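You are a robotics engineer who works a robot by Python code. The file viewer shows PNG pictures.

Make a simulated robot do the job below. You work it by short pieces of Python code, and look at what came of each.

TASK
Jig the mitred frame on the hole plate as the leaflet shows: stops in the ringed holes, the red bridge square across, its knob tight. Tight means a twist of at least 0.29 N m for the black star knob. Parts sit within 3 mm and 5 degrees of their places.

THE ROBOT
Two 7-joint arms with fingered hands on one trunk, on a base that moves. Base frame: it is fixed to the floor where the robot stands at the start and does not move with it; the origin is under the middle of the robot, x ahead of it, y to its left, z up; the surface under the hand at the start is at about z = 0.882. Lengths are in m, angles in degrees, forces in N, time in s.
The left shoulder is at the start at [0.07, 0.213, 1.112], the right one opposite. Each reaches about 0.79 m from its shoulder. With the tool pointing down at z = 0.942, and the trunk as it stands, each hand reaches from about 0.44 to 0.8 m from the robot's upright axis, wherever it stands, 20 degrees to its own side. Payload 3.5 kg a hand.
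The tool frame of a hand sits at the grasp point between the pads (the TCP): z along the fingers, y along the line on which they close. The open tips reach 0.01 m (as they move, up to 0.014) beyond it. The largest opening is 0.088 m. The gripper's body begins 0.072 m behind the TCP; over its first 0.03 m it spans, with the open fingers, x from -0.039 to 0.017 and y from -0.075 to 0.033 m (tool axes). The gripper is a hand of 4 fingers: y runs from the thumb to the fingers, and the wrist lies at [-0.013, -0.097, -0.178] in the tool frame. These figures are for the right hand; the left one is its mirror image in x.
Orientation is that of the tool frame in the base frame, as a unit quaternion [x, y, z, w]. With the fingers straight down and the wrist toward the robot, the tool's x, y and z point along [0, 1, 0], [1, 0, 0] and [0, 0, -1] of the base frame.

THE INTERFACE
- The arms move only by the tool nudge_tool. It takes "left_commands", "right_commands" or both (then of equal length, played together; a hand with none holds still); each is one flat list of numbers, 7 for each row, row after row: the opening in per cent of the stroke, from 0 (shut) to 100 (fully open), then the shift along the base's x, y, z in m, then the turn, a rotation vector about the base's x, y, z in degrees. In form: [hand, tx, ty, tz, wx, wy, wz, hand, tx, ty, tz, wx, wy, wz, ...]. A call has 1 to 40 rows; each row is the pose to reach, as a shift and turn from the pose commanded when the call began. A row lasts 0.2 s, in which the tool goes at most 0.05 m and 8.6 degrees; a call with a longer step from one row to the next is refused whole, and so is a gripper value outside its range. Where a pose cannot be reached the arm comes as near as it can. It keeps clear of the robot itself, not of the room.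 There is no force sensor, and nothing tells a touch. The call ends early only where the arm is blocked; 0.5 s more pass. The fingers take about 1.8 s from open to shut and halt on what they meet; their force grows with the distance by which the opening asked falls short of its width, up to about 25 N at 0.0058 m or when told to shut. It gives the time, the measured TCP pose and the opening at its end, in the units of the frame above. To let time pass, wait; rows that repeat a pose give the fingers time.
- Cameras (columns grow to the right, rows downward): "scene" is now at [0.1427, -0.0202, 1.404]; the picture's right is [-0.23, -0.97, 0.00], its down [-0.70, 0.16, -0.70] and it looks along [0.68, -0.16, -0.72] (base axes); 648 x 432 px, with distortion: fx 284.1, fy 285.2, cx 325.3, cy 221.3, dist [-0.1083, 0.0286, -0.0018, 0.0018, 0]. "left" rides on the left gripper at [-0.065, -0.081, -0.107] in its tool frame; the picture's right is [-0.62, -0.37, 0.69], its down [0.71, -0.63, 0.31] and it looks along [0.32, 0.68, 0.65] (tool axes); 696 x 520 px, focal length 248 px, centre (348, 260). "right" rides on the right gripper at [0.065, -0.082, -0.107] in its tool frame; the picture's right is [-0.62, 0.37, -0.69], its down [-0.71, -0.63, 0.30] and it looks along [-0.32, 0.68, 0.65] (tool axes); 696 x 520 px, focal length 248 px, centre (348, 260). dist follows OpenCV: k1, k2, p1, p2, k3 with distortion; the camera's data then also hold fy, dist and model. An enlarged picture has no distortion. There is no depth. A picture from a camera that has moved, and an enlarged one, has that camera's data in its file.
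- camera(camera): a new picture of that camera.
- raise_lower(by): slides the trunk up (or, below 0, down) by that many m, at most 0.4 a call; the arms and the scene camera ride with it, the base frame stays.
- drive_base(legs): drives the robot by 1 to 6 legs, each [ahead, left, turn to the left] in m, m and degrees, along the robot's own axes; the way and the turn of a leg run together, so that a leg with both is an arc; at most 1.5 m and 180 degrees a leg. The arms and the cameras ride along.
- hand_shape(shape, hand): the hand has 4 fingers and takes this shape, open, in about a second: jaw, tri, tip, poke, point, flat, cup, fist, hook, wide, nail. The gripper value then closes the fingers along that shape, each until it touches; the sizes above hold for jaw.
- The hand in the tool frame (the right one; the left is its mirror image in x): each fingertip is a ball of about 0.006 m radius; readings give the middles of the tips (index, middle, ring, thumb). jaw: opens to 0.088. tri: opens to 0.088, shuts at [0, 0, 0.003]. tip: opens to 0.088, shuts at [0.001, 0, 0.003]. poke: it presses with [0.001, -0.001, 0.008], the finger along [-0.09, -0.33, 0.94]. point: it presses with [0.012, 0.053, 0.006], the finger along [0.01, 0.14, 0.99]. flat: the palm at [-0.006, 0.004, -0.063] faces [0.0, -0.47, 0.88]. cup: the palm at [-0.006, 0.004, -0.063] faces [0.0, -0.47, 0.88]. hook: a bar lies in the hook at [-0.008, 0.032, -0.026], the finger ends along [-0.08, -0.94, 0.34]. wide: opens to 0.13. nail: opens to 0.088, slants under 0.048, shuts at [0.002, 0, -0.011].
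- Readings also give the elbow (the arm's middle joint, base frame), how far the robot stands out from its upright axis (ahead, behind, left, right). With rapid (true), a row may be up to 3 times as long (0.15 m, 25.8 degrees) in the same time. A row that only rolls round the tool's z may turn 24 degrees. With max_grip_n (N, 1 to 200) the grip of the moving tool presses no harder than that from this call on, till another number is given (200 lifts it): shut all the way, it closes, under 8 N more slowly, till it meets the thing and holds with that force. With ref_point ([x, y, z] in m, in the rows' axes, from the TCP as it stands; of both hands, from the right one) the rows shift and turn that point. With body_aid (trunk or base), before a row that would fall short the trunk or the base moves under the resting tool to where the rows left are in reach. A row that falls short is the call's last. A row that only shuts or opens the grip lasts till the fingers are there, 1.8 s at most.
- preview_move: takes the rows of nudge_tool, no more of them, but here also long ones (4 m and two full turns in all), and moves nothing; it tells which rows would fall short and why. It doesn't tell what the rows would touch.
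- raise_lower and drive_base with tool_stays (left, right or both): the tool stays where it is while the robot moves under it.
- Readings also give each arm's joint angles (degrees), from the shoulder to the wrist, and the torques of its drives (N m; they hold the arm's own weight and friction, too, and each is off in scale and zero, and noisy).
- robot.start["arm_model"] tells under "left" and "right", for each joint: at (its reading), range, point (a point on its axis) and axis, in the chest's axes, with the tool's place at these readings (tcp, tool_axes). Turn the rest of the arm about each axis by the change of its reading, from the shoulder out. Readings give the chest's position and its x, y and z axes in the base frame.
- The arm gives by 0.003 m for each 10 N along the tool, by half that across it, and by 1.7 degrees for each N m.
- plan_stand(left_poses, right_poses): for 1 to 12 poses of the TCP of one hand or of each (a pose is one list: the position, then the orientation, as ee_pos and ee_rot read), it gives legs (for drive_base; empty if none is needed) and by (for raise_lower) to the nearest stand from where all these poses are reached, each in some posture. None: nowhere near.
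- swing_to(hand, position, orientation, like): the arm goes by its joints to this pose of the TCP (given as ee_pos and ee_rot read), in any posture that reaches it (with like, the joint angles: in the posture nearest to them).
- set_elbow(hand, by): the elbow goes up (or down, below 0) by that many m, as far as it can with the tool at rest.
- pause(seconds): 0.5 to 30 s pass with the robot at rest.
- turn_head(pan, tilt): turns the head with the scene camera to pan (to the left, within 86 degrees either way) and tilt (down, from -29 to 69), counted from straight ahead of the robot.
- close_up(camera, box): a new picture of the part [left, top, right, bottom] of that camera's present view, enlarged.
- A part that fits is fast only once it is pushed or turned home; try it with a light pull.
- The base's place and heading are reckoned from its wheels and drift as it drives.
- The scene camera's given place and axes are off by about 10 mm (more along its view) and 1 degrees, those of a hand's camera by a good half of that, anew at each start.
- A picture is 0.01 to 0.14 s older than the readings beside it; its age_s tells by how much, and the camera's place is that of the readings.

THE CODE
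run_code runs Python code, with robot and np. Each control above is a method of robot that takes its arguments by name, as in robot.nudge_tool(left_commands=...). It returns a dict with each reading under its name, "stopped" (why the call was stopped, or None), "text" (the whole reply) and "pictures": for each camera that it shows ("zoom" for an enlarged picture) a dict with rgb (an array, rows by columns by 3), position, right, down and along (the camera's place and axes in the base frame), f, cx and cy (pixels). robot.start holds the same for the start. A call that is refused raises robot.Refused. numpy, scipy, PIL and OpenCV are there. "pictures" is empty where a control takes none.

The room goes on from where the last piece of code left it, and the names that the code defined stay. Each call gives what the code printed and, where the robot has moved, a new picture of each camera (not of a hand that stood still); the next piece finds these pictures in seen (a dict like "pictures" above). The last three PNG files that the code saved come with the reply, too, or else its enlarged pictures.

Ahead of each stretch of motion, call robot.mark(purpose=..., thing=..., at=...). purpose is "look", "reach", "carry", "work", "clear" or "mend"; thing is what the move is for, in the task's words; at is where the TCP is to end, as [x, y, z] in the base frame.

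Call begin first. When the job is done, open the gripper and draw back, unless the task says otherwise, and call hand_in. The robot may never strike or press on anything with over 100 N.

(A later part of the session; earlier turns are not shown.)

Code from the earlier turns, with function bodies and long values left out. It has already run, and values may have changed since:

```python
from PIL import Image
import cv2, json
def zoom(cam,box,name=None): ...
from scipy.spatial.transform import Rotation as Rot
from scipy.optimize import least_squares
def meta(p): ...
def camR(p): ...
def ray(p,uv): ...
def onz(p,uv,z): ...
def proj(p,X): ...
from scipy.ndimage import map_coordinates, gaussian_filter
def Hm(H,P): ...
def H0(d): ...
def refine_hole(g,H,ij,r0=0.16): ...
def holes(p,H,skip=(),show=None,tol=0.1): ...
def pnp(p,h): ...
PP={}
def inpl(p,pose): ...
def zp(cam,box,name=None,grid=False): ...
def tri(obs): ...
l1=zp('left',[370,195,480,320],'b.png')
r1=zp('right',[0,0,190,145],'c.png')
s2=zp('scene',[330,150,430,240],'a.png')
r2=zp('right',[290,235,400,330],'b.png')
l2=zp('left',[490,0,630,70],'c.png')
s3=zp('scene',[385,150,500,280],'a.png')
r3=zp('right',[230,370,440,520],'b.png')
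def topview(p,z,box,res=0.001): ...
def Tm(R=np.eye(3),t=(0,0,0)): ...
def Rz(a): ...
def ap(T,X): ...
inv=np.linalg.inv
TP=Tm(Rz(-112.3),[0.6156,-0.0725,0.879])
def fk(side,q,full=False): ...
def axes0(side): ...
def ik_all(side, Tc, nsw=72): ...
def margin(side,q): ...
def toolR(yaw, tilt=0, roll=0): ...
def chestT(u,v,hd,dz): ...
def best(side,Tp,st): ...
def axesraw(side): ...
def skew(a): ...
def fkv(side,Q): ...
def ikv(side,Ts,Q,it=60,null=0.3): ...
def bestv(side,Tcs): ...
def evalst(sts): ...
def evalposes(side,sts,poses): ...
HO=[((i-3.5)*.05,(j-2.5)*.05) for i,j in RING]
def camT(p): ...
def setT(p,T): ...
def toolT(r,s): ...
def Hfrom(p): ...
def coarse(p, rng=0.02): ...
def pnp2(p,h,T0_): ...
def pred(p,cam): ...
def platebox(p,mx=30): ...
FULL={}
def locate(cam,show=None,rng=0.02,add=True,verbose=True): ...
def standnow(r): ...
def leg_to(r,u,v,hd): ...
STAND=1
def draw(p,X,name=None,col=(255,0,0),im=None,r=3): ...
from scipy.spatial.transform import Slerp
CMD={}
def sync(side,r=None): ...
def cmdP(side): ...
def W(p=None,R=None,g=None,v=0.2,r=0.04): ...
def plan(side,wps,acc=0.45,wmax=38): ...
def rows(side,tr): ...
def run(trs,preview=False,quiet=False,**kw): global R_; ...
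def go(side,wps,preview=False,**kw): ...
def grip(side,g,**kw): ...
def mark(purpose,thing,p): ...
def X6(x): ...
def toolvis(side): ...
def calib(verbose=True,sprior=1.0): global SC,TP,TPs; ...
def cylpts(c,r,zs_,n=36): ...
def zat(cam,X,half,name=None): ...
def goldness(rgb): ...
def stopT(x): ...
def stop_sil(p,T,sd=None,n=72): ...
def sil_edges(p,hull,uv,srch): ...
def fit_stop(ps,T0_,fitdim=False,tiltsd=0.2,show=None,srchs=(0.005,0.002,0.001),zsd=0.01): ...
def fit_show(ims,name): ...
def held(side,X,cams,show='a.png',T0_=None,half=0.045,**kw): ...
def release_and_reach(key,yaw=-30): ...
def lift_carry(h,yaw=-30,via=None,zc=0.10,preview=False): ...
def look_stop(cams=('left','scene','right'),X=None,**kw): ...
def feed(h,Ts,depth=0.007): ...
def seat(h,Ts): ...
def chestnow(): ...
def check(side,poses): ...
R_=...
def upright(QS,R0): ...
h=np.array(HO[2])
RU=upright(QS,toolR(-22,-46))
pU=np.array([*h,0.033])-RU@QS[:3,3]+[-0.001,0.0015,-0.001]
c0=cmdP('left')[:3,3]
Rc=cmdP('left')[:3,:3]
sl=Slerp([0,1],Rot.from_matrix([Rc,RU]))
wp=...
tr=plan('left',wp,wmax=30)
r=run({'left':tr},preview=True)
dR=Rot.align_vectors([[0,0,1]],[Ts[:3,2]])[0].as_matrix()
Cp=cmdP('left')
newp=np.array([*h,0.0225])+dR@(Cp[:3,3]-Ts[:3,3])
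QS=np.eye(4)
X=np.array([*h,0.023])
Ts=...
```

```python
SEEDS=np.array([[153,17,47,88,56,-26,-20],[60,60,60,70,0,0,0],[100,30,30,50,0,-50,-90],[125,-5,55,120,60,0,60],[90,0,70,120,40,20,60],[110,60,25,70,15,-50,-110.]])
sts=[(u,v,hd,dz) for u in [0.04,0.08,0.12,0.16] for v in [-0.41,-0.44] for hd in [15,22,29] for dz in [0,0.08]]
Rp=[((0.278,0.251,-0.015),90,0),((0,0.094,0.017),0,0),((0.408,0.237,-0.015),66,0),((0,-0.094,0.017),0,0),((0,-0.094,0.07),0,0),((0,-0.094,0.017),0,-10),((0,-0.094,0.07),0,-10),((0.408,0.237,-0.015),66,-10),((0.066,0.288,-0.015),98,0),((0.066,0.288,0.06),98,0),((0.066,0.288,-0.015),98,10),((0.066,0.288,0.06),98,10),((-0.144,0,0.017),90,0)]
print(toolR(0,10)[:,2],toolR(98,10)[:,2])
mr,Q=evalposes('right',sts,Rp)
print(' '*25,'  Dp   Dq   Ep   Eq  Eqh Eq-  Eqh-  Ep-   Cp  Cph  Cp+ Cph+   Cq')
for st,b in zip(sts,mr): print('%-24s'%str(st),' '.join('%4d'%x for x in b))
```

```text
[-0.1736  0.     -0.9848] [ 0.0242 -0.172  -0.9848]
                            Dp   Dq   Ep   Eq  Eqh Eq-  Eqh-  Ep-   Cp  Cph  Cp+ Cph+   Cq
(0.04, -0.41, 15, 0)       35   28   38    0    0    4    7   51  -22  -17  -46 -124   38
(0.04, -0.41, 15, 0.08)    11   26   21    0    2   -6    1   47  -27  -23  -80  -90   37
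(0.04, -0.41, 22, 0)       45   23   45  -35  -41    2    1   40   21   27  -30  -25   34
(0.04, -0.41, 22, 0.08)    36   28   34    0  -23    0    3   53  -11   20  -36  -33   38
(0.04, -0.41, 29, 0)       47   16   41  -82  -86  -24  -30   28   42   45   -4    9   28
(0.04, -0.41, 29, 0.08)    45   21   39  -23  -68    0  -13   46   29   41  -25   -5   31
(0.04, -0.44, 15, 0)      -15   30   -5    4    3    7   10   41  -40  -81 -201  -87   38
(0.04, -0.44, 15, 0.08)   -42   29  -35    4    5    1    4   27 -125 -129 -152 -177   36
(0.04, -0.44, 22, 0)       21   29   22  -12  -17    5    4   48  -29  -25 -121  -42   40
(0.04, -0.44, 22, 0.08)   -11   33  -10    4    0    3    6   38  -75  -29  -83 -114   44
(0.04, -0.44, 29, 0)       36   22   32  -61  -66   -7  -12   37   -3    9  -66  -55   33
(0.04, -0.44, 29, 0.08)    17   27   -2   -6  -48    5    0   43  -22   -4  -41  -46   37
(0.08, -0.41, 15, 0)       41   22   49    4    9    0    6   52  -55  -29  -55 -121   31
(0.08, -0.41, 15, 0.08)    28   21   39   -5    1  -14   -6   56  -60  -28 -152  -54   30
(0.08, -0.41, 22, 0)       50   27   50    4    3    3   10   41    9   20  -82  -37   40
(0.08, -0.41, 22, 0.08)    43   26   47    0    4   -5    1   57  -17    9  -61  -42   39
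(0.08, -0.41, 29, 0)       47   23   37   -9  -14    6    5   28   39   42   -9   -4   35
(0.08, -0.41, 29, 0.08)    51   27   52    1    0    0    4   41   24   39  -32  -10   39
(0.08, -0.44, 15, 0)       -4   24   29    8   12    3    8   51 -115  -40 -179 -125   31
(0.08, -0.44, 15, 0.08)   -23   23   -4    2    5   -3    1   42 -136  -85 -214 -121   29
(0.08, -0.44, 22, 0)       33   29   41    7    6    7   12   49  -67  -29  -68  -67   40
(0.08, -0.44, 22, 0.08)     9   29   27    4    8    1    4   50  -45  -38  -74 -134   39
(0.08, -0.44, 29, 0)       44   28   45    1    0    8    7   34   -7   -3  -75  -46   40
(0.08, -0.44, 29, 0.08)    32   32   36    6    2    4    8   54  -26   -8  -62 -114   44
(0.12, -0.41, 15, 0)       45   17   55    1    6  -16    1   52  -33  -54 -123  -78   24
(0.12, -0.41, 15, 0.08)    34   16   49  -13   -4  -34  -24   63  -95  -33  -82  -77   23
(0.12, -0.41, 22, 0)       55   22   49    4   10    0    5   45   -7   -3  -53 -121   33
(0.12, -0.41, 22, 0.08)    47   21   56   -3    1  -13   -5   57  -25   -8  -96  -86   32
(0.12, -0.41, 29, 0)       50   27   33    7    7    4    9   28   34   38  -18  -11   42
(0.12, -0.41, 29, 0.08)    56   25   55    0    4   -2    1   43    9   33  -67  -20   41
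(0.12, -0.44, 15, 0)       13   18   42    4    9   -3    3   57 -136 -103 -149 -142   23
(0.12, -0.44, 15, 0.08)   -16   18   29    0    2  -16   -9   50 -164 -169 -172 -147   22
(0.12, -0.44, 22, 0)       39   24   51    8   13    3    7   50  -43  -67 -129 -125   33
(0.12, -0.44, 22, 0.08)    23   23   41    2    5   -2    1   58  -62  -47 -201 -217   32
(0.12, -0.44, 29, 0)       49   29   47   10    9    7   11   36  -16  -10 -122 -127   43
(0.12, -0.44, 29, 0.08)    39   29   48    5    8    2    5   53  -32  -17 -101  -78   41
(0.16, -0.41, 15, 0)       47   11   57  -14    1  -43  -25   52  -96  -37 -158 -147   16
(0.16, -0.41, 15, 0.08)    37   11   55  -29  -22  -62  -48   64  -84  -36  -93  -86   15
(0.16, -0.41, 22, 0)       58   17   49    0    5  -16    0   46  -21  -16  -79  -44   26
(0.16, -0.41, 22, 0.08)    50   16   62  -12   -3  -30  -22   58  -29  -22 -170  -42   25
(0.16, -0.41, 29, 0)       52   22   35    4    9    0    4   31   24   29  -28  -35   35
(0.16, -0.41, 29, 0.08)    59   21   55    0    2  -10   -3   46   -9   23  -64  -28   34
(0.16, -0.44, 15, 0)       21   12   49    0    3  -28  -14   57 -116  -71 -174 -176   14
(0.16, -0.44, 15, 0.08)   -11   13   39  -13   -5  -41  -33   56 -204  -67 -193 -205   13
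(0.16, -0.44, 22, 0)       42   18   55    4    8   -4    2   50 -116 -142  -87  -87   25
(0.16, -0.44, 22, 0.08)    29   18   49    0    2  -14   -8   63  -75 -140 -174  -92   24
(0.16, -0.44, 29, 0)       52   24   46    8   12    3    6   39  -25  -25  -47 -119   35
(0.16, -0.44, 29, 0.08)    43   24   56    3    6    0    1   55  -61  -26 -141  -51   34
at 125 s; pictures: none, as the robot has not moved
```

```python
sts=[(u,v,hd,dz) for u in [0.08,0.12] for v in [-0.41,-0.43,-0.45] for hd in [24,29] for dz in [-0.05,0,0.06]]
Rp=[((0.278,0.251,-0.015),90,0),((0,0.094,0.017),0,0),((0.408,0.237,-0.015),66,0),((0,-0.094,0.017),0,0),((0,-0.094,0.07),0,0),((0,-0.094,0.017),0,10),((0,-0.094,0.07),0,10),((0.408,0.237,-0.015),66,10),((0.066,0.288,-0.015),98,0),((0.066,0.288,0.06),98,0),((0.066,0.288,-0.015),98,-10),((0.066,0.288,0.06),98,-10),((-0.144,0,0.017),90,-10)]
mr,Q=evalposes('right',sts,Rp)
print(' '*25,'  Dp   Dq   Ep   Eq  Eqh Eq+  Eqh+  Ep+   Cp  Cph  Cp- Cph-  Cq-')
for st,b,q in zip(sts,mr,Q): print('%-26s'%str(st),' '.join('%4d'%x for x in b),q[3].round())
```

```text
Dp   Dq   Ep   Eq  Eqh Eq+  Eqh+  Ep+   Cp  Cph  Cp- Cph-  Cq-
(0.08, -0.41, 24, -0.05)     47   27   35    2    4  -38  -23   39   29   26   51   50   34 [149.  -7.  70. 142.  65. -10.  73.]
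(0.08, -0.41, 24, 0)         51   28   47    2    2  -30  -38   39   24   29   49   51   35 [140. -15.  65. 141.  66.  -1.  80.]
(0.08, -0.41, 24, 0.06)      49   27   52    1    3    0  -27   30   -3   26   42   50   37 [126. -22.  58. 137.  72.  10.  85.]
(0.08, -0.41, 29, -0.05)     39   22   24  -14    0  -71  -53   39   42   41   55   46   29 [150.  -5.  69. 144.  65. -11.  78.]
(0.08, -0.41, 29, 0)         47   23   37   -9  -14  -63  -71   42   39   42   57   52   30 [141. -13.  63. 144.  66.  -1.  85.]
(0.08, -0.41, 29, 0.06)      54   26   52    2   -6  -23  -60   35   30   40   51   58   32 [126. -21.  56. 141.  71.   9.  91.]
(0.08, -0.43, 24, -0.05)     43   28   43    3    5  -24  -10   27  -10  -12   39   37   38 [148.  -5.  66. 140.  65.  -8.  69.]
(0.08, -0.43, 24, 0)         44   29   48    4    3  -17  -24   21  -15   -9   36   39   38 [139. -12.  61. 140.  66.   2.  75.]
(0.08, -0.43, 24, 0.06)      36   29   41    4    4    2  -14   -5  -27  -13   25   37   41 [125. -18.  54. 136.  70.  12.  80.]
(0.08, -0.43, 29, -0.05)     45   26   33   -3    1  -59  -42   34   24   20   49   48   33 [149.  -3.  64. 144.  64.  -9.  73.]
(0.08, -0.43, 29, 0)         48   27   46    0   -3  -51  -59   29   16   24   47   49   33 [140. -11.  59. 144.  65.   1.  80.]
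(0.08, -0.43, 29, 0.06)      43   30   45    4    0  -12  -48    9   -7   20   39   48   36 [126. -17.  52. 140.  70.  12.  86.]
(0.08, -0.45, 24, -0.05)     32   30   39    5    7   -7    0   -7  -66  -69   14    9   42 [147.  -3.  62. 138.  64.  -5.  64.]
(0.08, -0.45, 24, 0)         28   31   36    6    5    0   -7  -16  -76  -53   -2   15   42 [139.  -9.  57. 138.  65.   4.  70.]
(0.08, -0.45, 24, 0.06)       9   31   26    7    6    4    0  -42  -82  -41  -14    9   41 [125. -15.  52. 134.  68.  14.  74.]
(0.08, -0.45, 29, -0.05)     39   30   41    1    3  -43  -27   -2  -16  -18   36   34   36 [149.  -1.  60. 143.  64.  -6.  68.]
(0.08, -0.45, 29, 0)         37   31   41    1    1  -35  -43   -6  -21  -16   32   36   37 [140.  -8.  55. 142.  64.   3.  75.]
(0.08, -0.45, 29, 0.06)      28   33   32    5    2    0  -32  -26  -47  -19   18   34   39 [126. -14.  49. 138.  68.  14.  80.]
(0.12, -0.41, 24, -0.05)     48   25   35   11   13    4    5   45   17   10   47   46   34 [147. -12.  70. 132.  66. -12.  69.]
(0.12, -0.41, 24, 0)         56   23   46    5   11    5    4   49    9   18   44   47   34 [138. -18.  65. 132.  68.  -4.  74.]
(0.12, -0.41, 24, 0.06)      53   22   56    0    4    1    5   44  -12    9   37   45   34 [124. -23.  59. 128.  72.   6.  78.]
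(0.12, -0.41, 29, -0.05)     41   27   25    7    9    0    1   35   37   35   56   49   38 [148.  -9.  68. 136.  66. -13.  73.]
(0.12, -0.41, 29, 0)         50   27   33    7    7    1    0   48   34   38   54   54   38 [139. -15.  64. 136.  67.  -4.  79.]
(0.12, -0.41, 29, 0.06)      58   26   50    1    6    1    1   48   22   35   48   55   40 [125. -21.  57. 132.  72.   6.  83.]
(0.12, -0.43, 24, -0.05)     47   26   41   13   14    5    7   41  -19  -29   33   31   35 [146. -10.  66. 131.  66. -10.  65.]
(0.12, -0.43, 24, 0)         48   25   52    7   13    6    5   39  -28  -20   29   33   35 [137. -15.  62. 130.  67.  -2.  70.]
(0.12, -0.43, 24, 0.06)      42   24   51    2    7    4    7   29  -49  -22    9   31   34 [124. -20.  56. 126.  71.   8.  73.]
(0.12, -0.43, 29, -0.05)     47   28   32    8   10    1    3   42    9   -2   45   44   41 [147.  -7.  64. 135.  65. -11.  69.]
(0.12, -0.43, 29, 0)         53   29   43    9    8    2    1   44   -4    9   43   45   41 [138. -13.  60. 135.  66.  -2.  75.]
(0.12, -0.43, 29, 0.06)      49   28   54    4    9    5    2   36  -17   -2   34   44   41 [125. -18.  54. 131.  70.   8.  79.]
(0.12, -0.45, 24, -0.05)     38   26   47   14   16    7    9   26  -60  -35   -5   -7   35 [145.  -8.  63. 129.  65.  -8.  61.]
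(0.12, -0.45, 24, 0)         35   26   47   10   14    8    7   19  -70  -57   -9   -4   35 [136. -13.  59. 129.  66.   0.  65.]
(0.12, -0.45, 24, 0.06)      24   26   41    5    9    8    8   -6  -76  -56  -24   -7   34 [124. -17.  54. 125.  69.  10.  69.]
(0.12, -0.45, 29, -0.05)     44   29   39   10   12    3    4   34  -23  -30   30   27   42 [146.  -5.  61. 134.  65.  -8.  65.]
(0.12, -0.45, 29, 0)         43   30   48   10   10    4    3   30  -27  -22   25   30   42 [138. -10.  57. 133.  65.  -0.  70.]
(0.12, -0.45, 29, 0.06)      36   29   45    7   11    8    4    9  -37  -32   -3   27   41 [125. -15.  51. 129.  68.   9.  74.]
at 125 s; pictures: none, as the robot has not moved
```

```python
Cp=cmdP('left');c0=Cp[:3,3];sl=Slerp([0,1],Rot.from_matrix([Cp[:3,:3],toolR(-72)]))
wp=[W(c0+[-0.012,0.004,0.04],v=0.1,r=0.02),W(c0+[0,-0.01,0.10],sl(0.4).as_matrix(),r=0.04),W((-0.145,-0.056,0.20),-72)]
r=go('left',wp,preview=True)
if 'every row is in reach' in r['text']:
    mark('clear','stop',(-0.145,-0.056,0.20));grip('left',58,quiet=True);go('left',wp)
    for k in ['left','scene','right']: locate(k)
    for h in HO:
        ps=[zat(k,np.array([*h,0.018]),0.04) for k in ['scene']]
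        T,sd,n,e=fit_stop(ps,Tm(t=[*h,-0.0007]),zsd=0.0003,srchs=(0.002,0.001));print(h,T[:3,3],T[:3,2],n)
    zp('scene',[225,150,440,320],'a.png');
```

```text
14 rows: every row is in reach
left fingertips at the last pose, as now bent (base frame): [[0.603, 0.067, 1.079], [0.618, 0.067, 1.08], [0.633, 0.086, 1.138], [0.613, 0.103, 1.081]]
left 14 rows t=129.7 cmd [-0.145 -0.056  0.2  ] err mm [ 0.1 -1.1  1.6] deg [-0.24  0.25 -0.19] open 0.0516 q [153.7, 41.6, 25.5, 89.0, 26.2, -61.0, -95.9]
left holes 32 err 0.07 off pred mm [ 0.4051 -0.7475  0.4949] deg [ 0.0679 -0.0248  0.0917]
scene holes 42 err 0.04 off pred mm [ 0.0014 -0.5329  0.0793] deg [ 0.0281  0.0056 -0.0019]
right holes 19 err 0.06 off pred mm [ 0.7819 -2.2233  0.3556] deg [0.0285 0.0724 0.0305]
(-0.07500000000000001, -0.125) [-0.0734 -0.1268  0.0027] [ 0.0224 -0.0376  0.999 ] [112]
(0.07500000000000001, -0.125) [ 0.0757 -0.1268  0.0026] [ 0.0007 -0.0334  0.9994] [108]
(-0.17500000000000002, -0.025) [-0.1751 -0.0244 -0.0005] [ 0.0134 -0.0187  0.9997] [107]
(0.17500000000000002, 0.025) [ 0.1753  0.0251 -0.0006] [-0.0019 -0.0277  0.9996] [105]
(-0.07500000000000001, 0.125) [-0.0748  0.1246 -0.0004] [-0.005   0.0118  0.9999] [120]
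(0.07500000000000001, 0.125) [0.0752 0.1219 0.0025] [-0.0019 -0.0284  0.9996] [119]
at 130 s; pictures: scene, left, a.png
```

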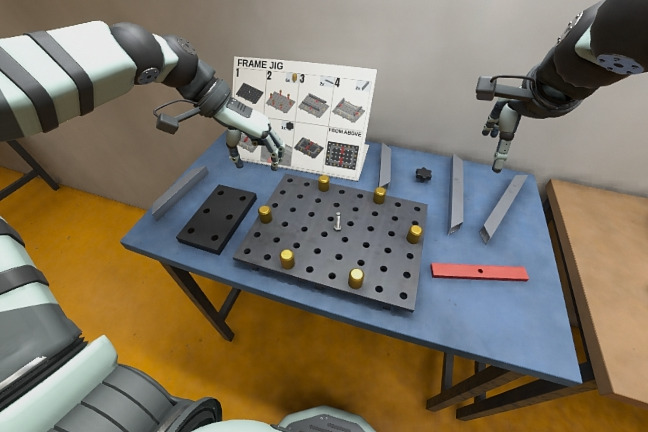

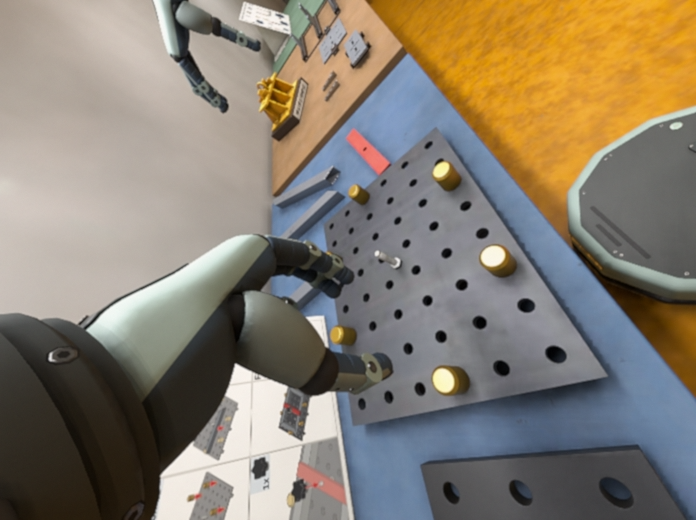

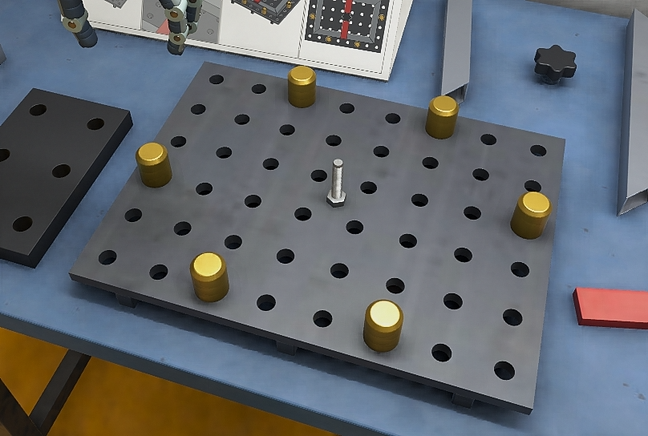

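```python
def barV(L,w,h):
    q=[(-L/2,w/2),(L/2,w/2),(L/2-w,-w/2),(-L/2+w,-w/2)]
    return np.array([(*p,0) for p in q]+[(*p,h) for p in q])
def boxV(L,w,h):
    q=[(-L/2,w/2),(L/2,w/2),(L/2,-w/2),(-L/2,-w/2)]
    return np.array([(*p,0) for p in q]+[(*p,h) for p in q])
FAC=[(0,1,2,3),(4,5,6,7),(0,1,5,4),(1,2,6,5),(2,3,7,6),(3,0,4,7)]
def vis_edges(V,cam):
    c=V.mean(0);E={}
    for f in FAC:
        P=V[list(f)];n=np.cross(P[1]-P[0],P[2]-P[1]);n/=np.linalg.norm(n);n*=np.sign(n@(P.mean(0)-c))
        d=cam-P.mean(0);fr=n@d/np.linalg.norm(d)
        for a,b in zip(f,f[1:]+f[:1]): E.setdefault(tuple(sorted((a,b))),[]).append(fr)
    return [e for e,fr in E.items() if max(fr)>0.08]
def edge_pts(p,V,srch,step=7,thr=1.2,bottom=True):
    if 'lin' not in p: p['lin']=cv2.GaussianBlur(np.log(p['rgb'].astype(np.float32)+25),(0,0),0.9)*60
    I=p['lin'];out=[];Tc=inv(camT(p));hh,ww=I.shape[:2]
    for a,b in vis_edges(V,np.array(p['position'])):
        if not bottom and b<4: continue
        t=np.linspace(0,1,400);X=V[a]+np.outer(t,V[b]-V[a]);z=ap(Tc,X)[:,2];uv=proj(p,X)
        ok=(z>0.03)&(uv[:,0]>3)&(uv[:,0]<ww-4)&(uv[:,1]>3)&(uv[:,1]<hh-4)&(t>0.04)&(t<0.96)
        if ok.sum()<5: continue
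        uv=uv[ok];z=z[ok];s=np.linalg.norm(uv-uv[0],axis=1)
        if s[-1]<6: continue
        tg=(uv[-1]-uv[0])/s[-1];N=np.array([-tg[1],tg[0]])
        for k in np.searchsorted(s,np.arange(1,s[-1],step if s[-1]>100 else step/2)):
            sc=p['f']/z[k];m=max(3,srch*sc);d=np.arange(-m,m+.01,0.5)
            Q=uv[k]+d[:,None,None]*N+np.array([-1.5,0,1.5])[None,:,None]*tg
            v=np.stack([map_coordinates(I[...,c],[Q[...,1],Q[...,0]],order=1,mode='nearest').mean(1) for c in range(3)],1)
            g=np.linalg.norm(np.gradient(v,axis=0),axis=1)*2;w=g*np.exp(-0.5*(d/m)**2)
            pk=np.where((g[1:-1]>=g[:-2])&(g[1:-1]>g[2:]))[0]+1
            if len(pk)==0: continue
            j=pk[w[pk].argmax()]
            if g[j]<thr: continue
            o=0.5*(g[j-1]-g[j+1])/(g[j-1]-2*g[j]+g[j+1]);out.append((a,b,*(uv[k]+(d[j]+0.5*o)*N),sc))
    return np.array(out).reshape(-1,5)
def poseT(x): return Tm(Rz(x[3])@Rot.from_euler('YX',[x[4],x[5]],degrees=True).as_matrix(),x[:3])
def fit_bar(ps,x0,dim,sd=(0.01,0.01,0.01,10,10,10),dsd=None,shape=barV,srchs=(0.004,0.002,0.001,0.0007),show='a.png',bottom=True,verbose=True):
    x0=np.array(x0,float);dim=np.array(dim,float);sds=np.r_[sd,dsd if dsd is not None else [1e-6]*3];y=np.zeros(9)
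    def VV(y): z=np.r_[x0,dim]+y*sds;return ap(poseT(z[:6]),shape(*z[6:]))
    for sr in srchs:
        E=[edge_pts(p,VV(y),sr,bottom=bottom) for p in ps];D=[ray(p,e[:,2:4]) if len(e) else None for p,e in zip(ps,E)]
        def res(y):
            V=VV(y);r=[]
            for p,e,d in zip(ps,E,D):
                if d is None: continue
                A=V[e[:,0].astype(int)];B=V[e[:,1].astype(int)];n=np.cross(B-A,d);n/=np.linalg.norm(n,axis=1,keepdims=True)
                r.append(((A-p['position'])*n).sum(1))
            return np.concatenate(r)
        c=max(0.00025,sr/4)
        def f(y): r=res(y)/c;return np.r_[np.sign(r)*np.sqrt(np.log1p(r*r))*0.7,y]
        so=least_squares(f,y);y=so.x
    z=np.r_[x0,dim]+y*sds;r=res(y);cov=np.sqrt(np.diag(inv(so.jac.T@so.jac)))*sds
    if show:
        ims=[];V=VV(y)
        for p,e in zip(ps,E):
            im=p['rgb'].copy()
            for a,b in vis_edges(V,np.array(p['position'])):
                X=V[a]+np.outer(np.linspace(0,1,30),V[b]-V[a]);X=X[ap(inv(camT(p)),X)[:,2]>0.03]
                if len(X)>1: cv2.polylines(im,[np.round(proj(p,X)*4).astype(np.int32)],False,(255,0,0),1,cv2.LINE_AA,2)
            for q in e: cv2.circle(im,(int(round(q[2])),int(round(q[3]))),1,(0,255,0),-1)
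            ims.append(cv2.resize(im,(int(im.shape[1]*520/im.shape[0]),520)))
        if len(ims)<=2: Image.fromarray(np.hstack(ims)).save(show)
        else:
            ims=[cv2.resize(i,(696,500)) for i in ims];ims+=[ims[0]*0]*(len(ims)%2)
            Image.fromarray(np.vstack([np.hstack(ims[i:i+2]) for i in range(0,len(ims),2)])).save(show)
    if verbose: print('pos mm',(z[:3]*1000).round(1),'yaw,pitch,roll',z[3:6].round(2),'dim',(z[6:]*1000).round(1),'| sd',np.r_[cov[:3]*1000,cov[3:6]].round(2),'n',[len(e) for e in E],'inl %.2f'%(abs(r)<0.0004).mean())
    return z[:6],z[6:]
def zpts(cam,X,pad=8,name=None):
    f=inpl(FULL[cam],PP[cam]);X=np.array(X);X=X[ap(inv(camT(f)),X)[:,2]>0.03]
    if len(X)<2: return None
    uv=proj(f,X);hh,ww=f['rgb'].shape[:2];uv=uv[(uv[:,0]>-25)&(uv[:,0]<ww+25)&(uv[:,1]>-25)&(uv[:,1]<hh+25)]
    if len(uv)<4: return None
    b=[int(max(0,uv[:,0].min()-pad)),int(max(0,uv[:,1].min()-pad)),int(min(ww,uv[:,0].max()+pad)),int(min(hh,uv[:,1].max()+pad))]
    if b[2]-b[0]<15 or b[3]-b[1]<15: return None
    return zp(cam,b,name)
def barpts(x,dim,shape=barV):
    V=ap(poseT(x),shape(*dim));return np.vstack([V[a]+np.outer(np.linspace(0,1,25),V[b]-V[a]) for a,b in [(0,1),(3,2),(4,5),(7,6)]])
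def barviews(x,dim,cams,shape=barV): return [p for p in [zpts(c,barpts(x,dim,shape)) for c in cams] if p is not None]
BX={'D':[0.2775,0.251,-0.032,90,0,0],'E':[0.409,0.237,-0.032,-114,0,0],'C':[0.0665,0.289,-0.032,98.2,0,0],'A':[-0.4745,0.0075,-0.032,-97,0,0]}
DL=[0.3165,0.029,0.029];DS=[0.217,0.029,0.029]
FLAT=(0.01,0.01,0.001,5,0.01,0.01)
for k,dim,old in [('D',DL,[s3]),('E',DL,[s3,r3]),('C',DS,[s2,r2,l2])]:
    print(k);BX[k],d=fit_bar(barviews(BX[k],dim,['scene','right'])+old[-2:],BX[k],dim,FLAT,dsd=[0.003,0.001,0.001],show=k+'.png')
```

```text
D
pos mm [277.5 250.  -33.3] yaw,pitch,roll [90.04 -0.    0.  ] dim [318.4  29.7  30.2] | sd [0.08 0.29 0.34 0.01 0.01 0.01] n [197, 298, 131] inl 0.87
E
pos mm [409.2 237.3 -29.8] yaw,pitch,roll [-114.23    0.     -0.  ] dim [317.7  29.8  28. ] | sd [0.08 0.13 0.16 0.01 0.01 0.01] n [169, 317, 98, 197] inl 0.80
C
pos mm [ 66.  286.8 -30.6] yaw,pitch,roll [98.15 -0.    0.  ] dim [218.5  29.7  27.5] | sd [0.02 0.08 0.1  0.02 0.01 0.01] n [139, 295, 227, 246] inl 0.92
at 130 s; pictures: D.png, E.png, C.png
```

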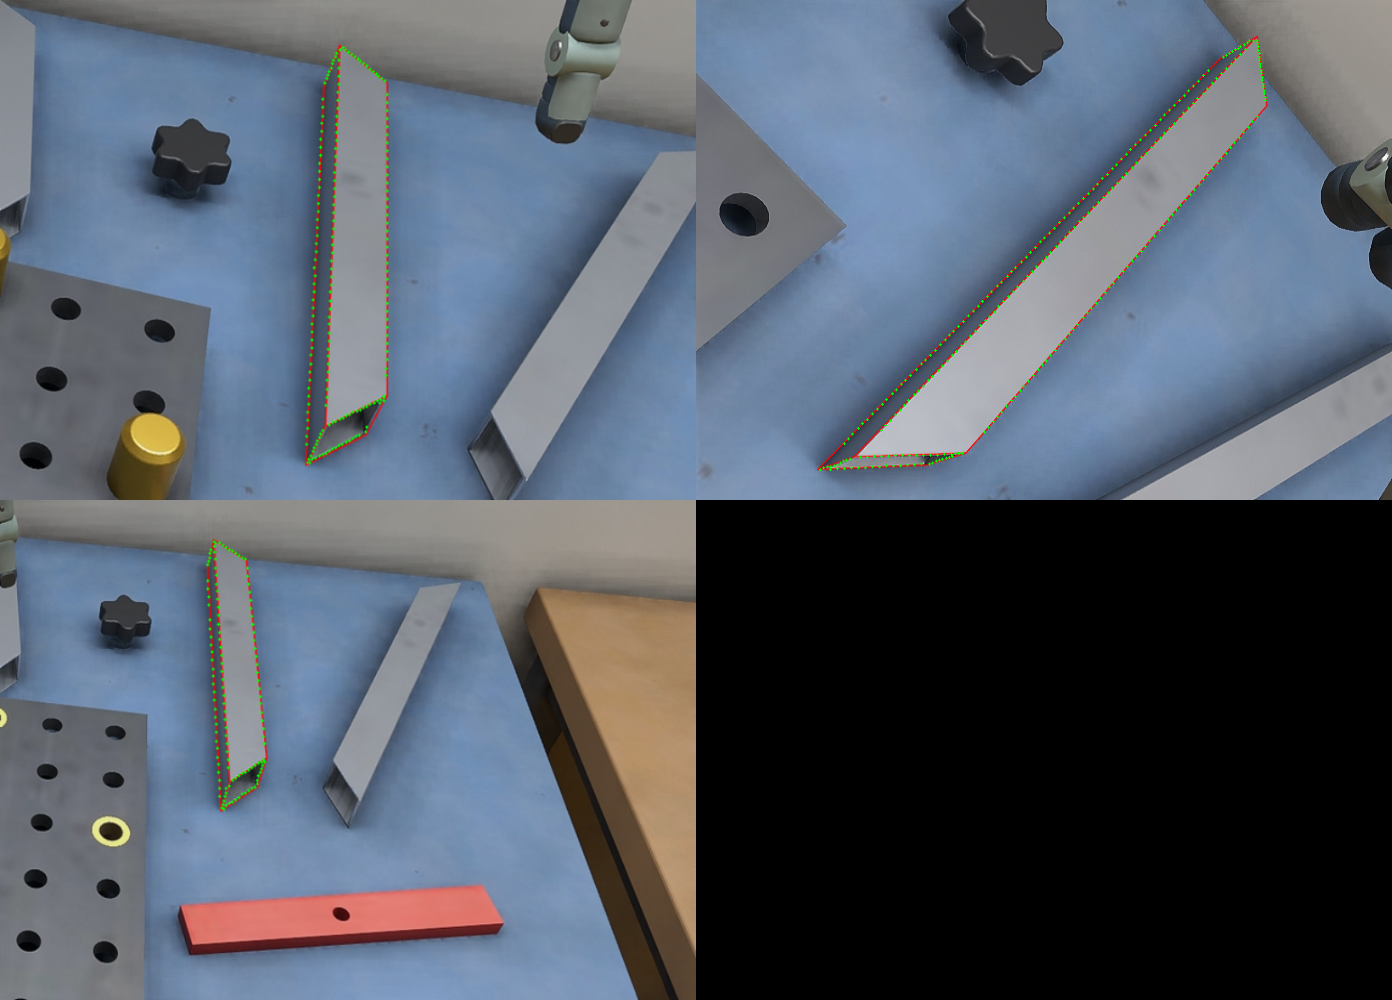

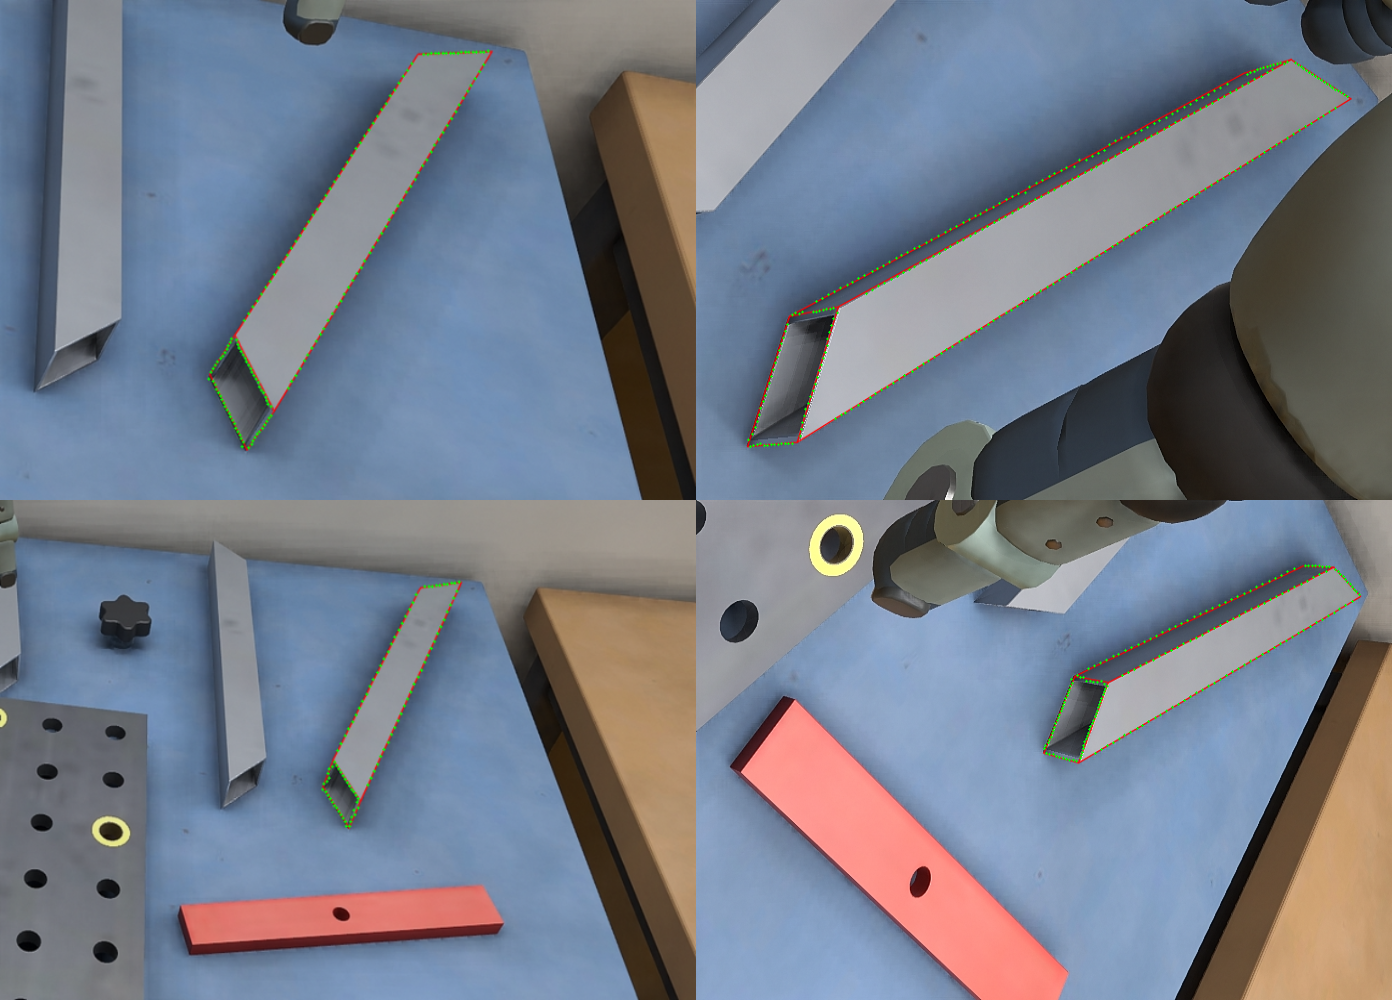

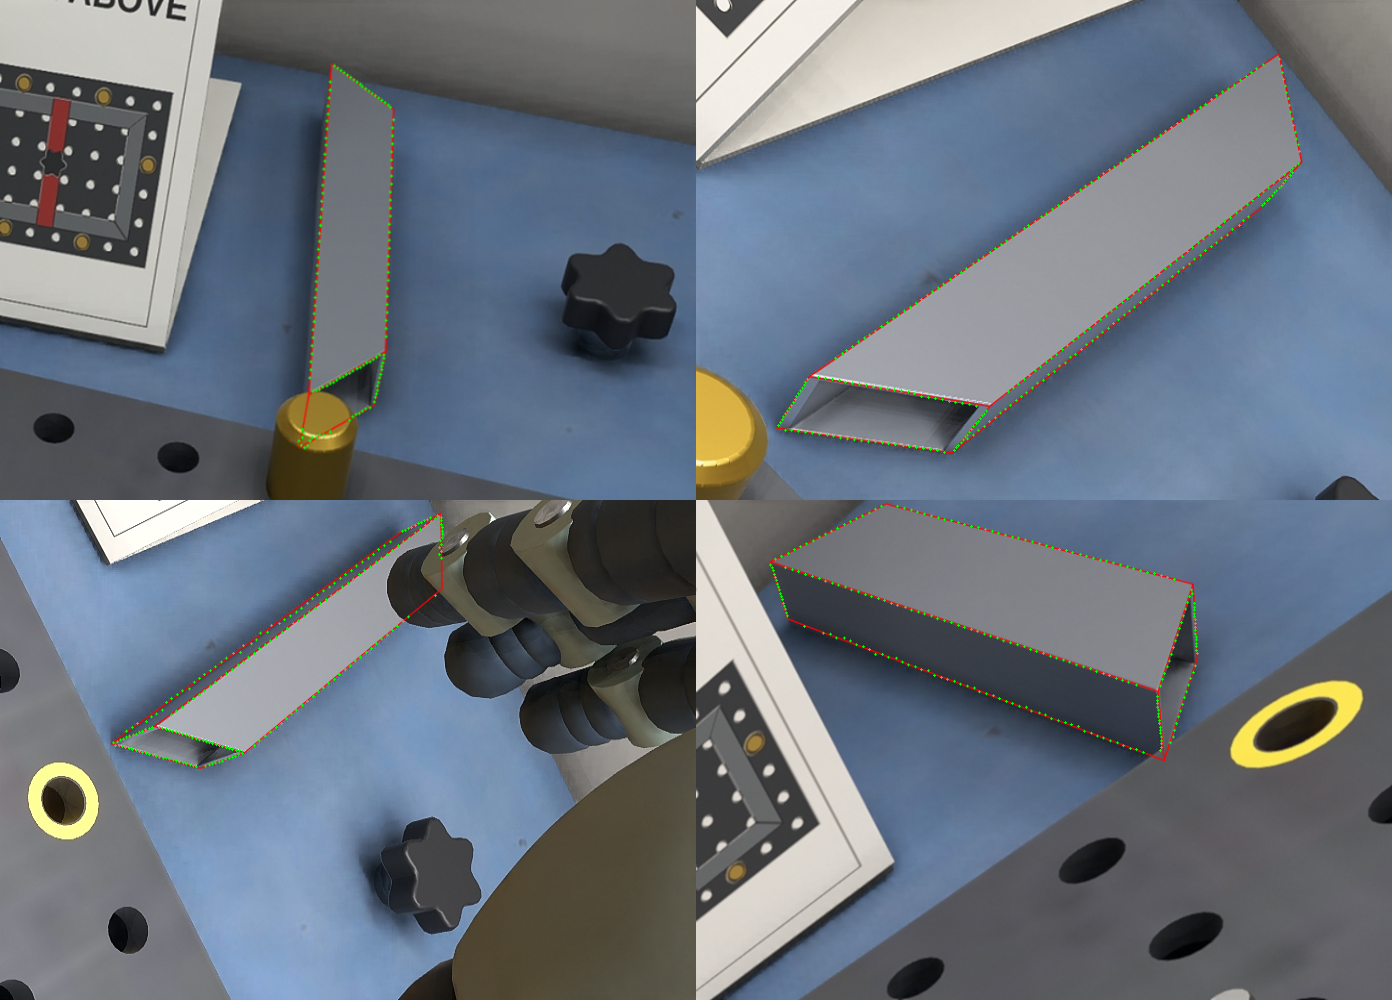

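```python
BX['A'],d=fit_bar(barviews(BX['A'],DS,['scene'])+[l1,r1],BX['A'],DS,FLAT,dsd=[0.003,0.001,0.001],show=None)
calib(False,0.05)
def baseT(r): x,y,h=r['robot x, y, heading'];return Tm(Rz(h),[x,y,0])
def drive(u,v,hd):
    global R_,STAND
    leg=leg_to(R_,u,v,hd);B0=baseT(R_);R_=robot.drive_base(legs=[leg]);D=baseT(R_)@inv(B0)
    for s in CMD: CMD[s]=D@CMD[s]
    STAND+=1;print(leg,R_['stopped'],standnow(R_))
mark('reach','long bar',(0.2775,0.25,-0.015))
drive(0.12,-0.43,27)
R_=robot.turn_head(pan=-24,tilt=56)
for k in ['left','scene','right']: locate(k)
calib(True,0.05);print(standnow(R_))
for s in CMD: print(s,cmdP(s)[:3,3],toolvis(s)[:3,3],Rot.from_matrix(toolvis(s)[:3,:3]@cmdP(s)[:3,:3].T).as_rotvec(degrees=True))
```

```text
pos mm [-472.6    6.9  -30.1] yaw,pitch,roll [-96.85  -0.    -0.  ] dim [217.7  30.   29.5] | sd [0.19 0.13 0.2  0.03 0.01 0.01] n [230, 174, 106] inl 0.90
[0.11101308714806354, -0.013528443897222766, 24.085707175087236] None (np.float64(0.12117079641869666), np.float64(-0.42776072024052325), np.float64(25.814291735660305))
left holes 32 err 0.06 off pred mm [-1.3744 -3.5419 -0.4967] deg [-0.3329 -0.1642 -0.3466]
scene holes 42 err 0.05 off pred mm [-0.7369 -1.2938  0.3891] deg [-0.006  -0.3177 -0.4372]
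right holes 23 err 0.09 off pred mm [-3.4202 -4.1507  0.454 ] deg [ 0.573   0.0446 -0.3734]
left [ 0.13 -0.01  0.1   0.51 -7.34 -8.17] +- [0.05 0.05 0.06 0.41 0.36 0.46]
right [-0.32 -0.34 -0.57  2.6   0.07 -7.6 ] +- [0.06 0.06 0.06 0.52 0.57 0.59]
scene [  0.85  -0.3   -0.2   -3.96   3.06 -14.29] +- [0.06 0.05 0.06 0.57 0.69 0.57]
scale%,z,tilt,stands [-0.03  3.48  0.01  0.01 -0.01  5.82 -2.79  0.38  1.56 -3.94 -0.1   4.8  -1.87] +- [0.05 0.53 0.05 0.05 0.1  0.84 0.74 0.05 0.4  0.42 0.1  0.65 0.78] rms 0.47
(np.float64(0.12144093169759307), np.float64(-0.4287783124794059), np.float64(26.299310429609136))
left [-0.3279 -0.0959  0.199 ] [-0.3285 -0.1018  0.2008] [-0.0609 -0.0148  0.3633]
right [-0.0014  0.1259  0.271 ] [-0.0071  0.122   0.2712] [ 0.2177 -0.138   0.4642]
at 133 s; pictures: scene, right, left, 459_zoom.png, 461_zoom.png, 463_zoom.png
```

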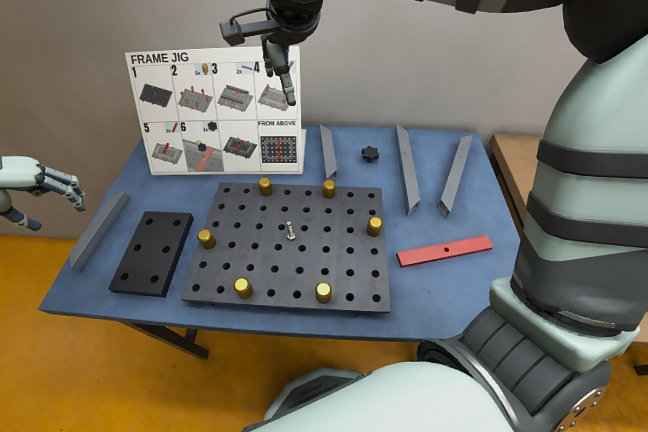

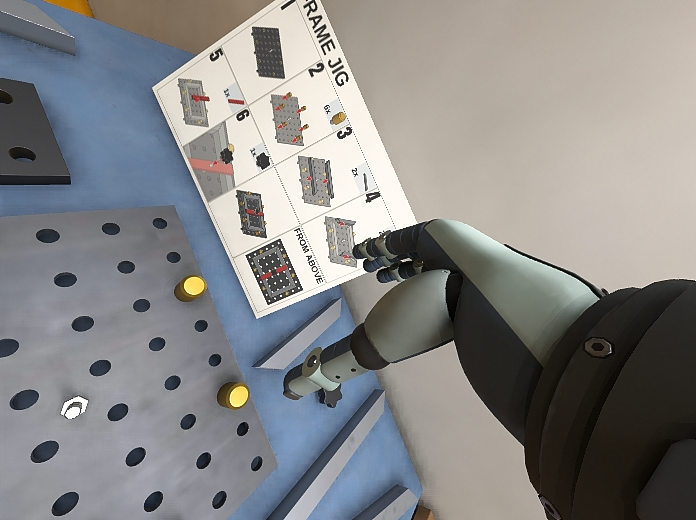

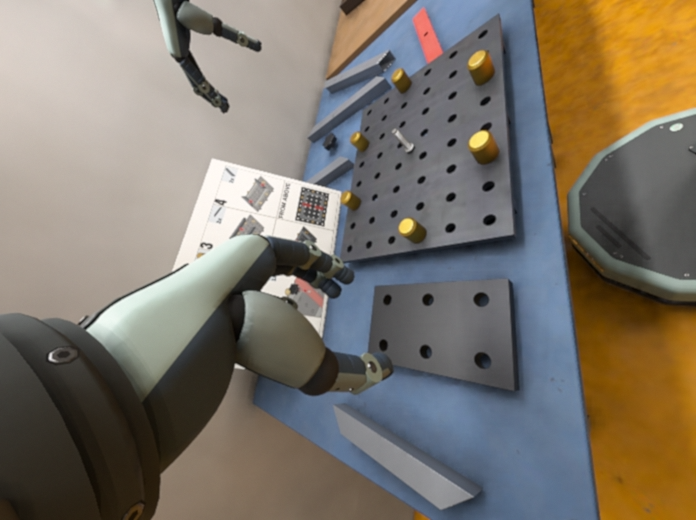

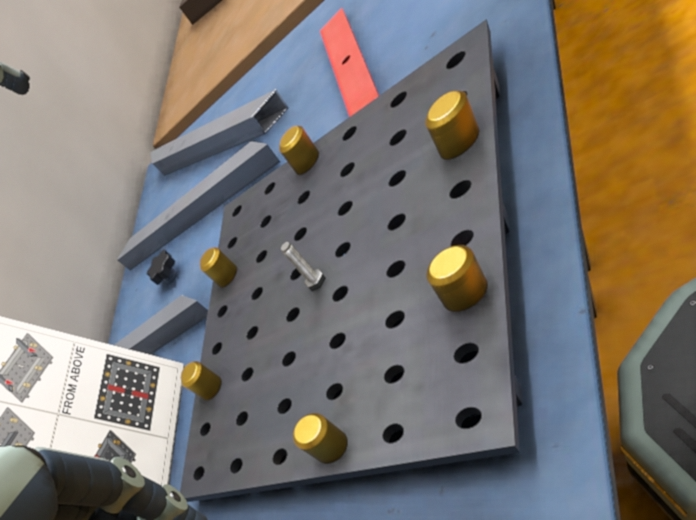

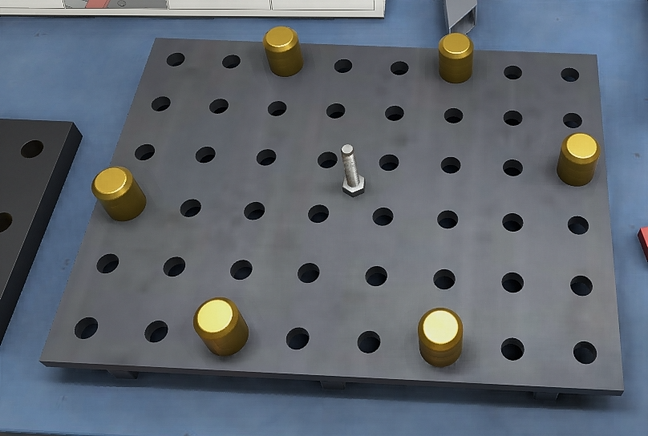

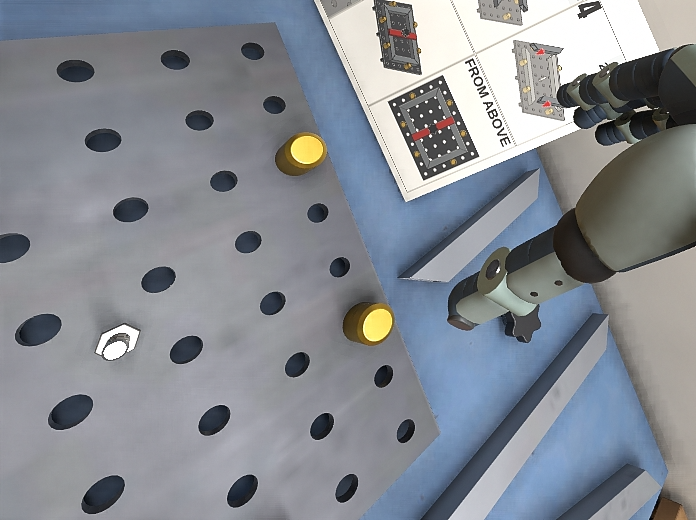

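```python
def resync(s):
    V=toolvis(s);Rr=inv(TP)@toolT(R_,s);C=cmdP(s);dz=Rot.from_matrix(V[:3,:3]@C[:3,:3].T).as_rotvec(degrees=True)[2]
    CMD[s]=TP@Tm(Rz(dz)@C[:3,:3],0.5*(V[:3,3]+Rr[:3,3])-[0,0,0.0005])
for s in CMD: resync(s);print(s,cmdP(s)[:3,3],(inv(TP)@toolT(R_,s))[:3,3])
STOPS=[]
for h in HO:
    ps=[zat(k,np.array([*h,0.018]),0.04) for k in ['scene','left']]
    T,sd,n,e=fit_stop(ps,Tm(t=[*h,-0.0007]),srchs=(0.002,0.001));print(np.round(h,3),T[:3,3],T[:3,2],n);STOPS.append(T[:2,3])
tips=ap(toolvis('right'),R_['right_fingertips'])
pa=zat('scene',tips.mean(0),0.06);pb=zat('right',tips.mean(0),0.06);pc_=zat('left',tips.mean(0),0.07)
draw(pa,tips,'a.png',r=2);draw(pb,tips,'b.png',r=2);draw(pc_,tips,'c.png',r=2);
```

```text
left [-0.3286 -0.1019  0.2007] [-0.3288 -0.1021  0.2017]
right [-0.0068  0.1222  0.2708] [-0.0065  0.1224  0.2714]
[-0.075 -0.125] [-0.0744 -0.1255 -0.001 ] [-0.0012 -0.0015  1.    ] [109, 120]
[ 0.075 -0.125] [ 0.0756 -0.1255 -0.0009] [-0.0061 -0.0008  1.    ] [108, 118]
[-0.175 -0.025] [-0.1753 -0.0245 -0.0013] [-0.0024 -0.0048  1.    ] [108, 105]
[0.175 0.025] [ 0.1756  0.0248 -0.0012] [-0.0071 -0.0082  0.9999] [95, 120]
[-0.075  0.125] [-0.0751  0.125  -0.0012] [-0.0032 -0.0034  1.    ] [120, 120]
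[0.075 0.125] [ 0.075   0.125  -0.0012] [-0.0049 -0.0048  1.    ] [120, 120]
at 133 s; pictures: a.png, b.png, c.png
```

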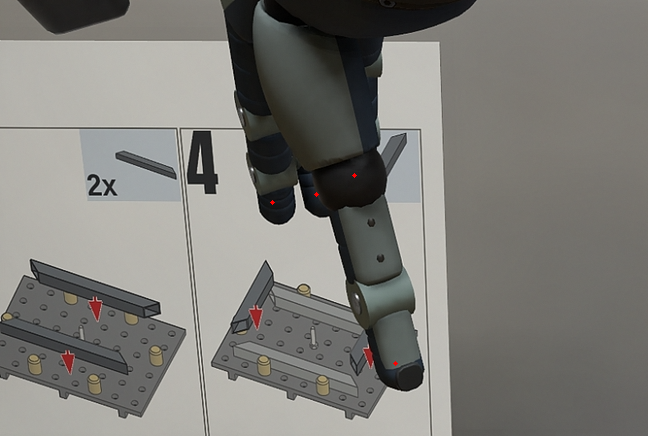

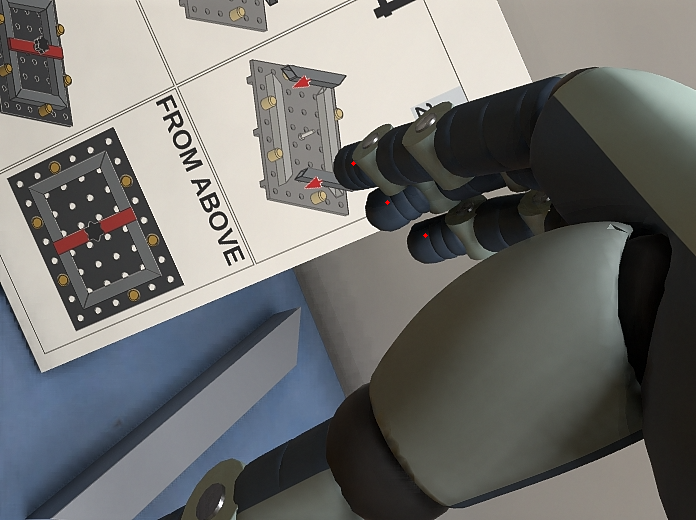

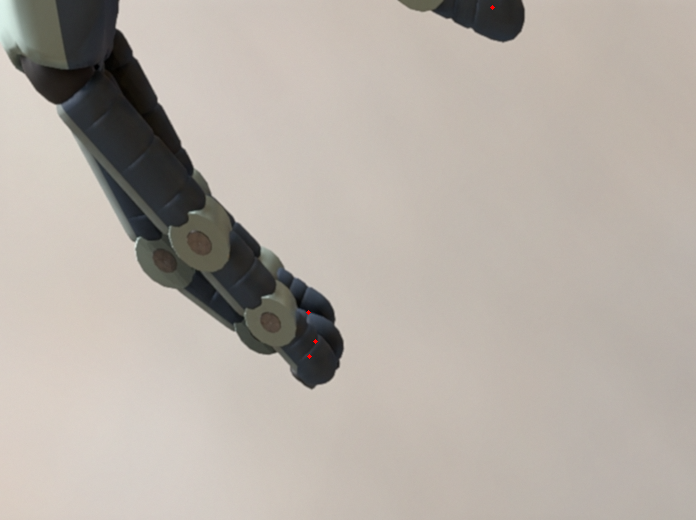

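```python
DL=[0.3182,0.0298,0.0295];DS=[0.2182,0.0298,0.0295]
def grasp_pose(bx,yaw,tilt=0,xoff=-0.0045,zc=-0.0145):
    R=toolR(yaw,tilt);return np.array([bx[0],bx[1],zc])-R@[xoff,0,0.004],R
pD,RD=grasp_pose(BX['D'],90.04)
wp=[W(pD+[-0.01,-0.01,0.11],RD,60,r=0.06),W(pD+[0,0,0.035],g=58,v=0.14,r=0.01),W(pD,v=0.06)]
r=go('right',wp,preview=True)
if 'every row is in reach' in r['text']:
    mark('reach','long bar',pD);go('right',wp)
    for k in ['right','scene']: locate(k)
    print(toolvis('right')[:3,3],pD,R_['right_fingertips'])
    x,d=fit_bar(barviews(BX['D'],DL,['right','scene']),[*BX['D'][:2],-0.032,*BX['D'][3:]],DL,FLAT,dsd=[0.001,0.001,0.001])
```

```text
17 rows: every row is in reach
right fingertips at the last pose, as now bent (base frame): [[0.746, -0.381, 0.87], [0.76, -0.385, 0.869], [0.773, -0.391, 0.872], [0.713, -0.474, 0.871]]
right 17 rows t=137.8 cmd [ 0.2775  0.2455 -0.0105] err mm [ 1.3 -0.9  0.1] deg [-0.01 -0.01 -0.24] open 0.0516 q [118.2, 52.3, 20.0, 59.8, 9.1, -60.5, -108.6]
right holes 6 err 0.06 off pred mm [ 0.1422 -1.7379  0.2123] deg [0.0579 0.1367 0.0653]
scene holes 42 err 0.05 off pred mm [-0.1019  0.2537  0.3134] deg [-0.0112 -0.0202 -0.0146]
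[ 0.278   0.2445 -0.01  ] [ 0.2775  0.2455 -0.0105] [[0.0055, 0.0322, 0.0032], [-0.009, 0.032, 0.0031], [-0.0231, 0.0327, -0.0002], [-0.0001, -0.0316, 0.0021]]
pos mm [277.  249.  -31.8] yaw,pitch,roll [90.02 -0.01  0.  ] dim [318.   29.7  29.7] | sd [0.03 0.09 0.12 0.02 0.01 0.01] n [264, 182] inl 0.89
at 138 s; pictures: scene, right, a.png
```

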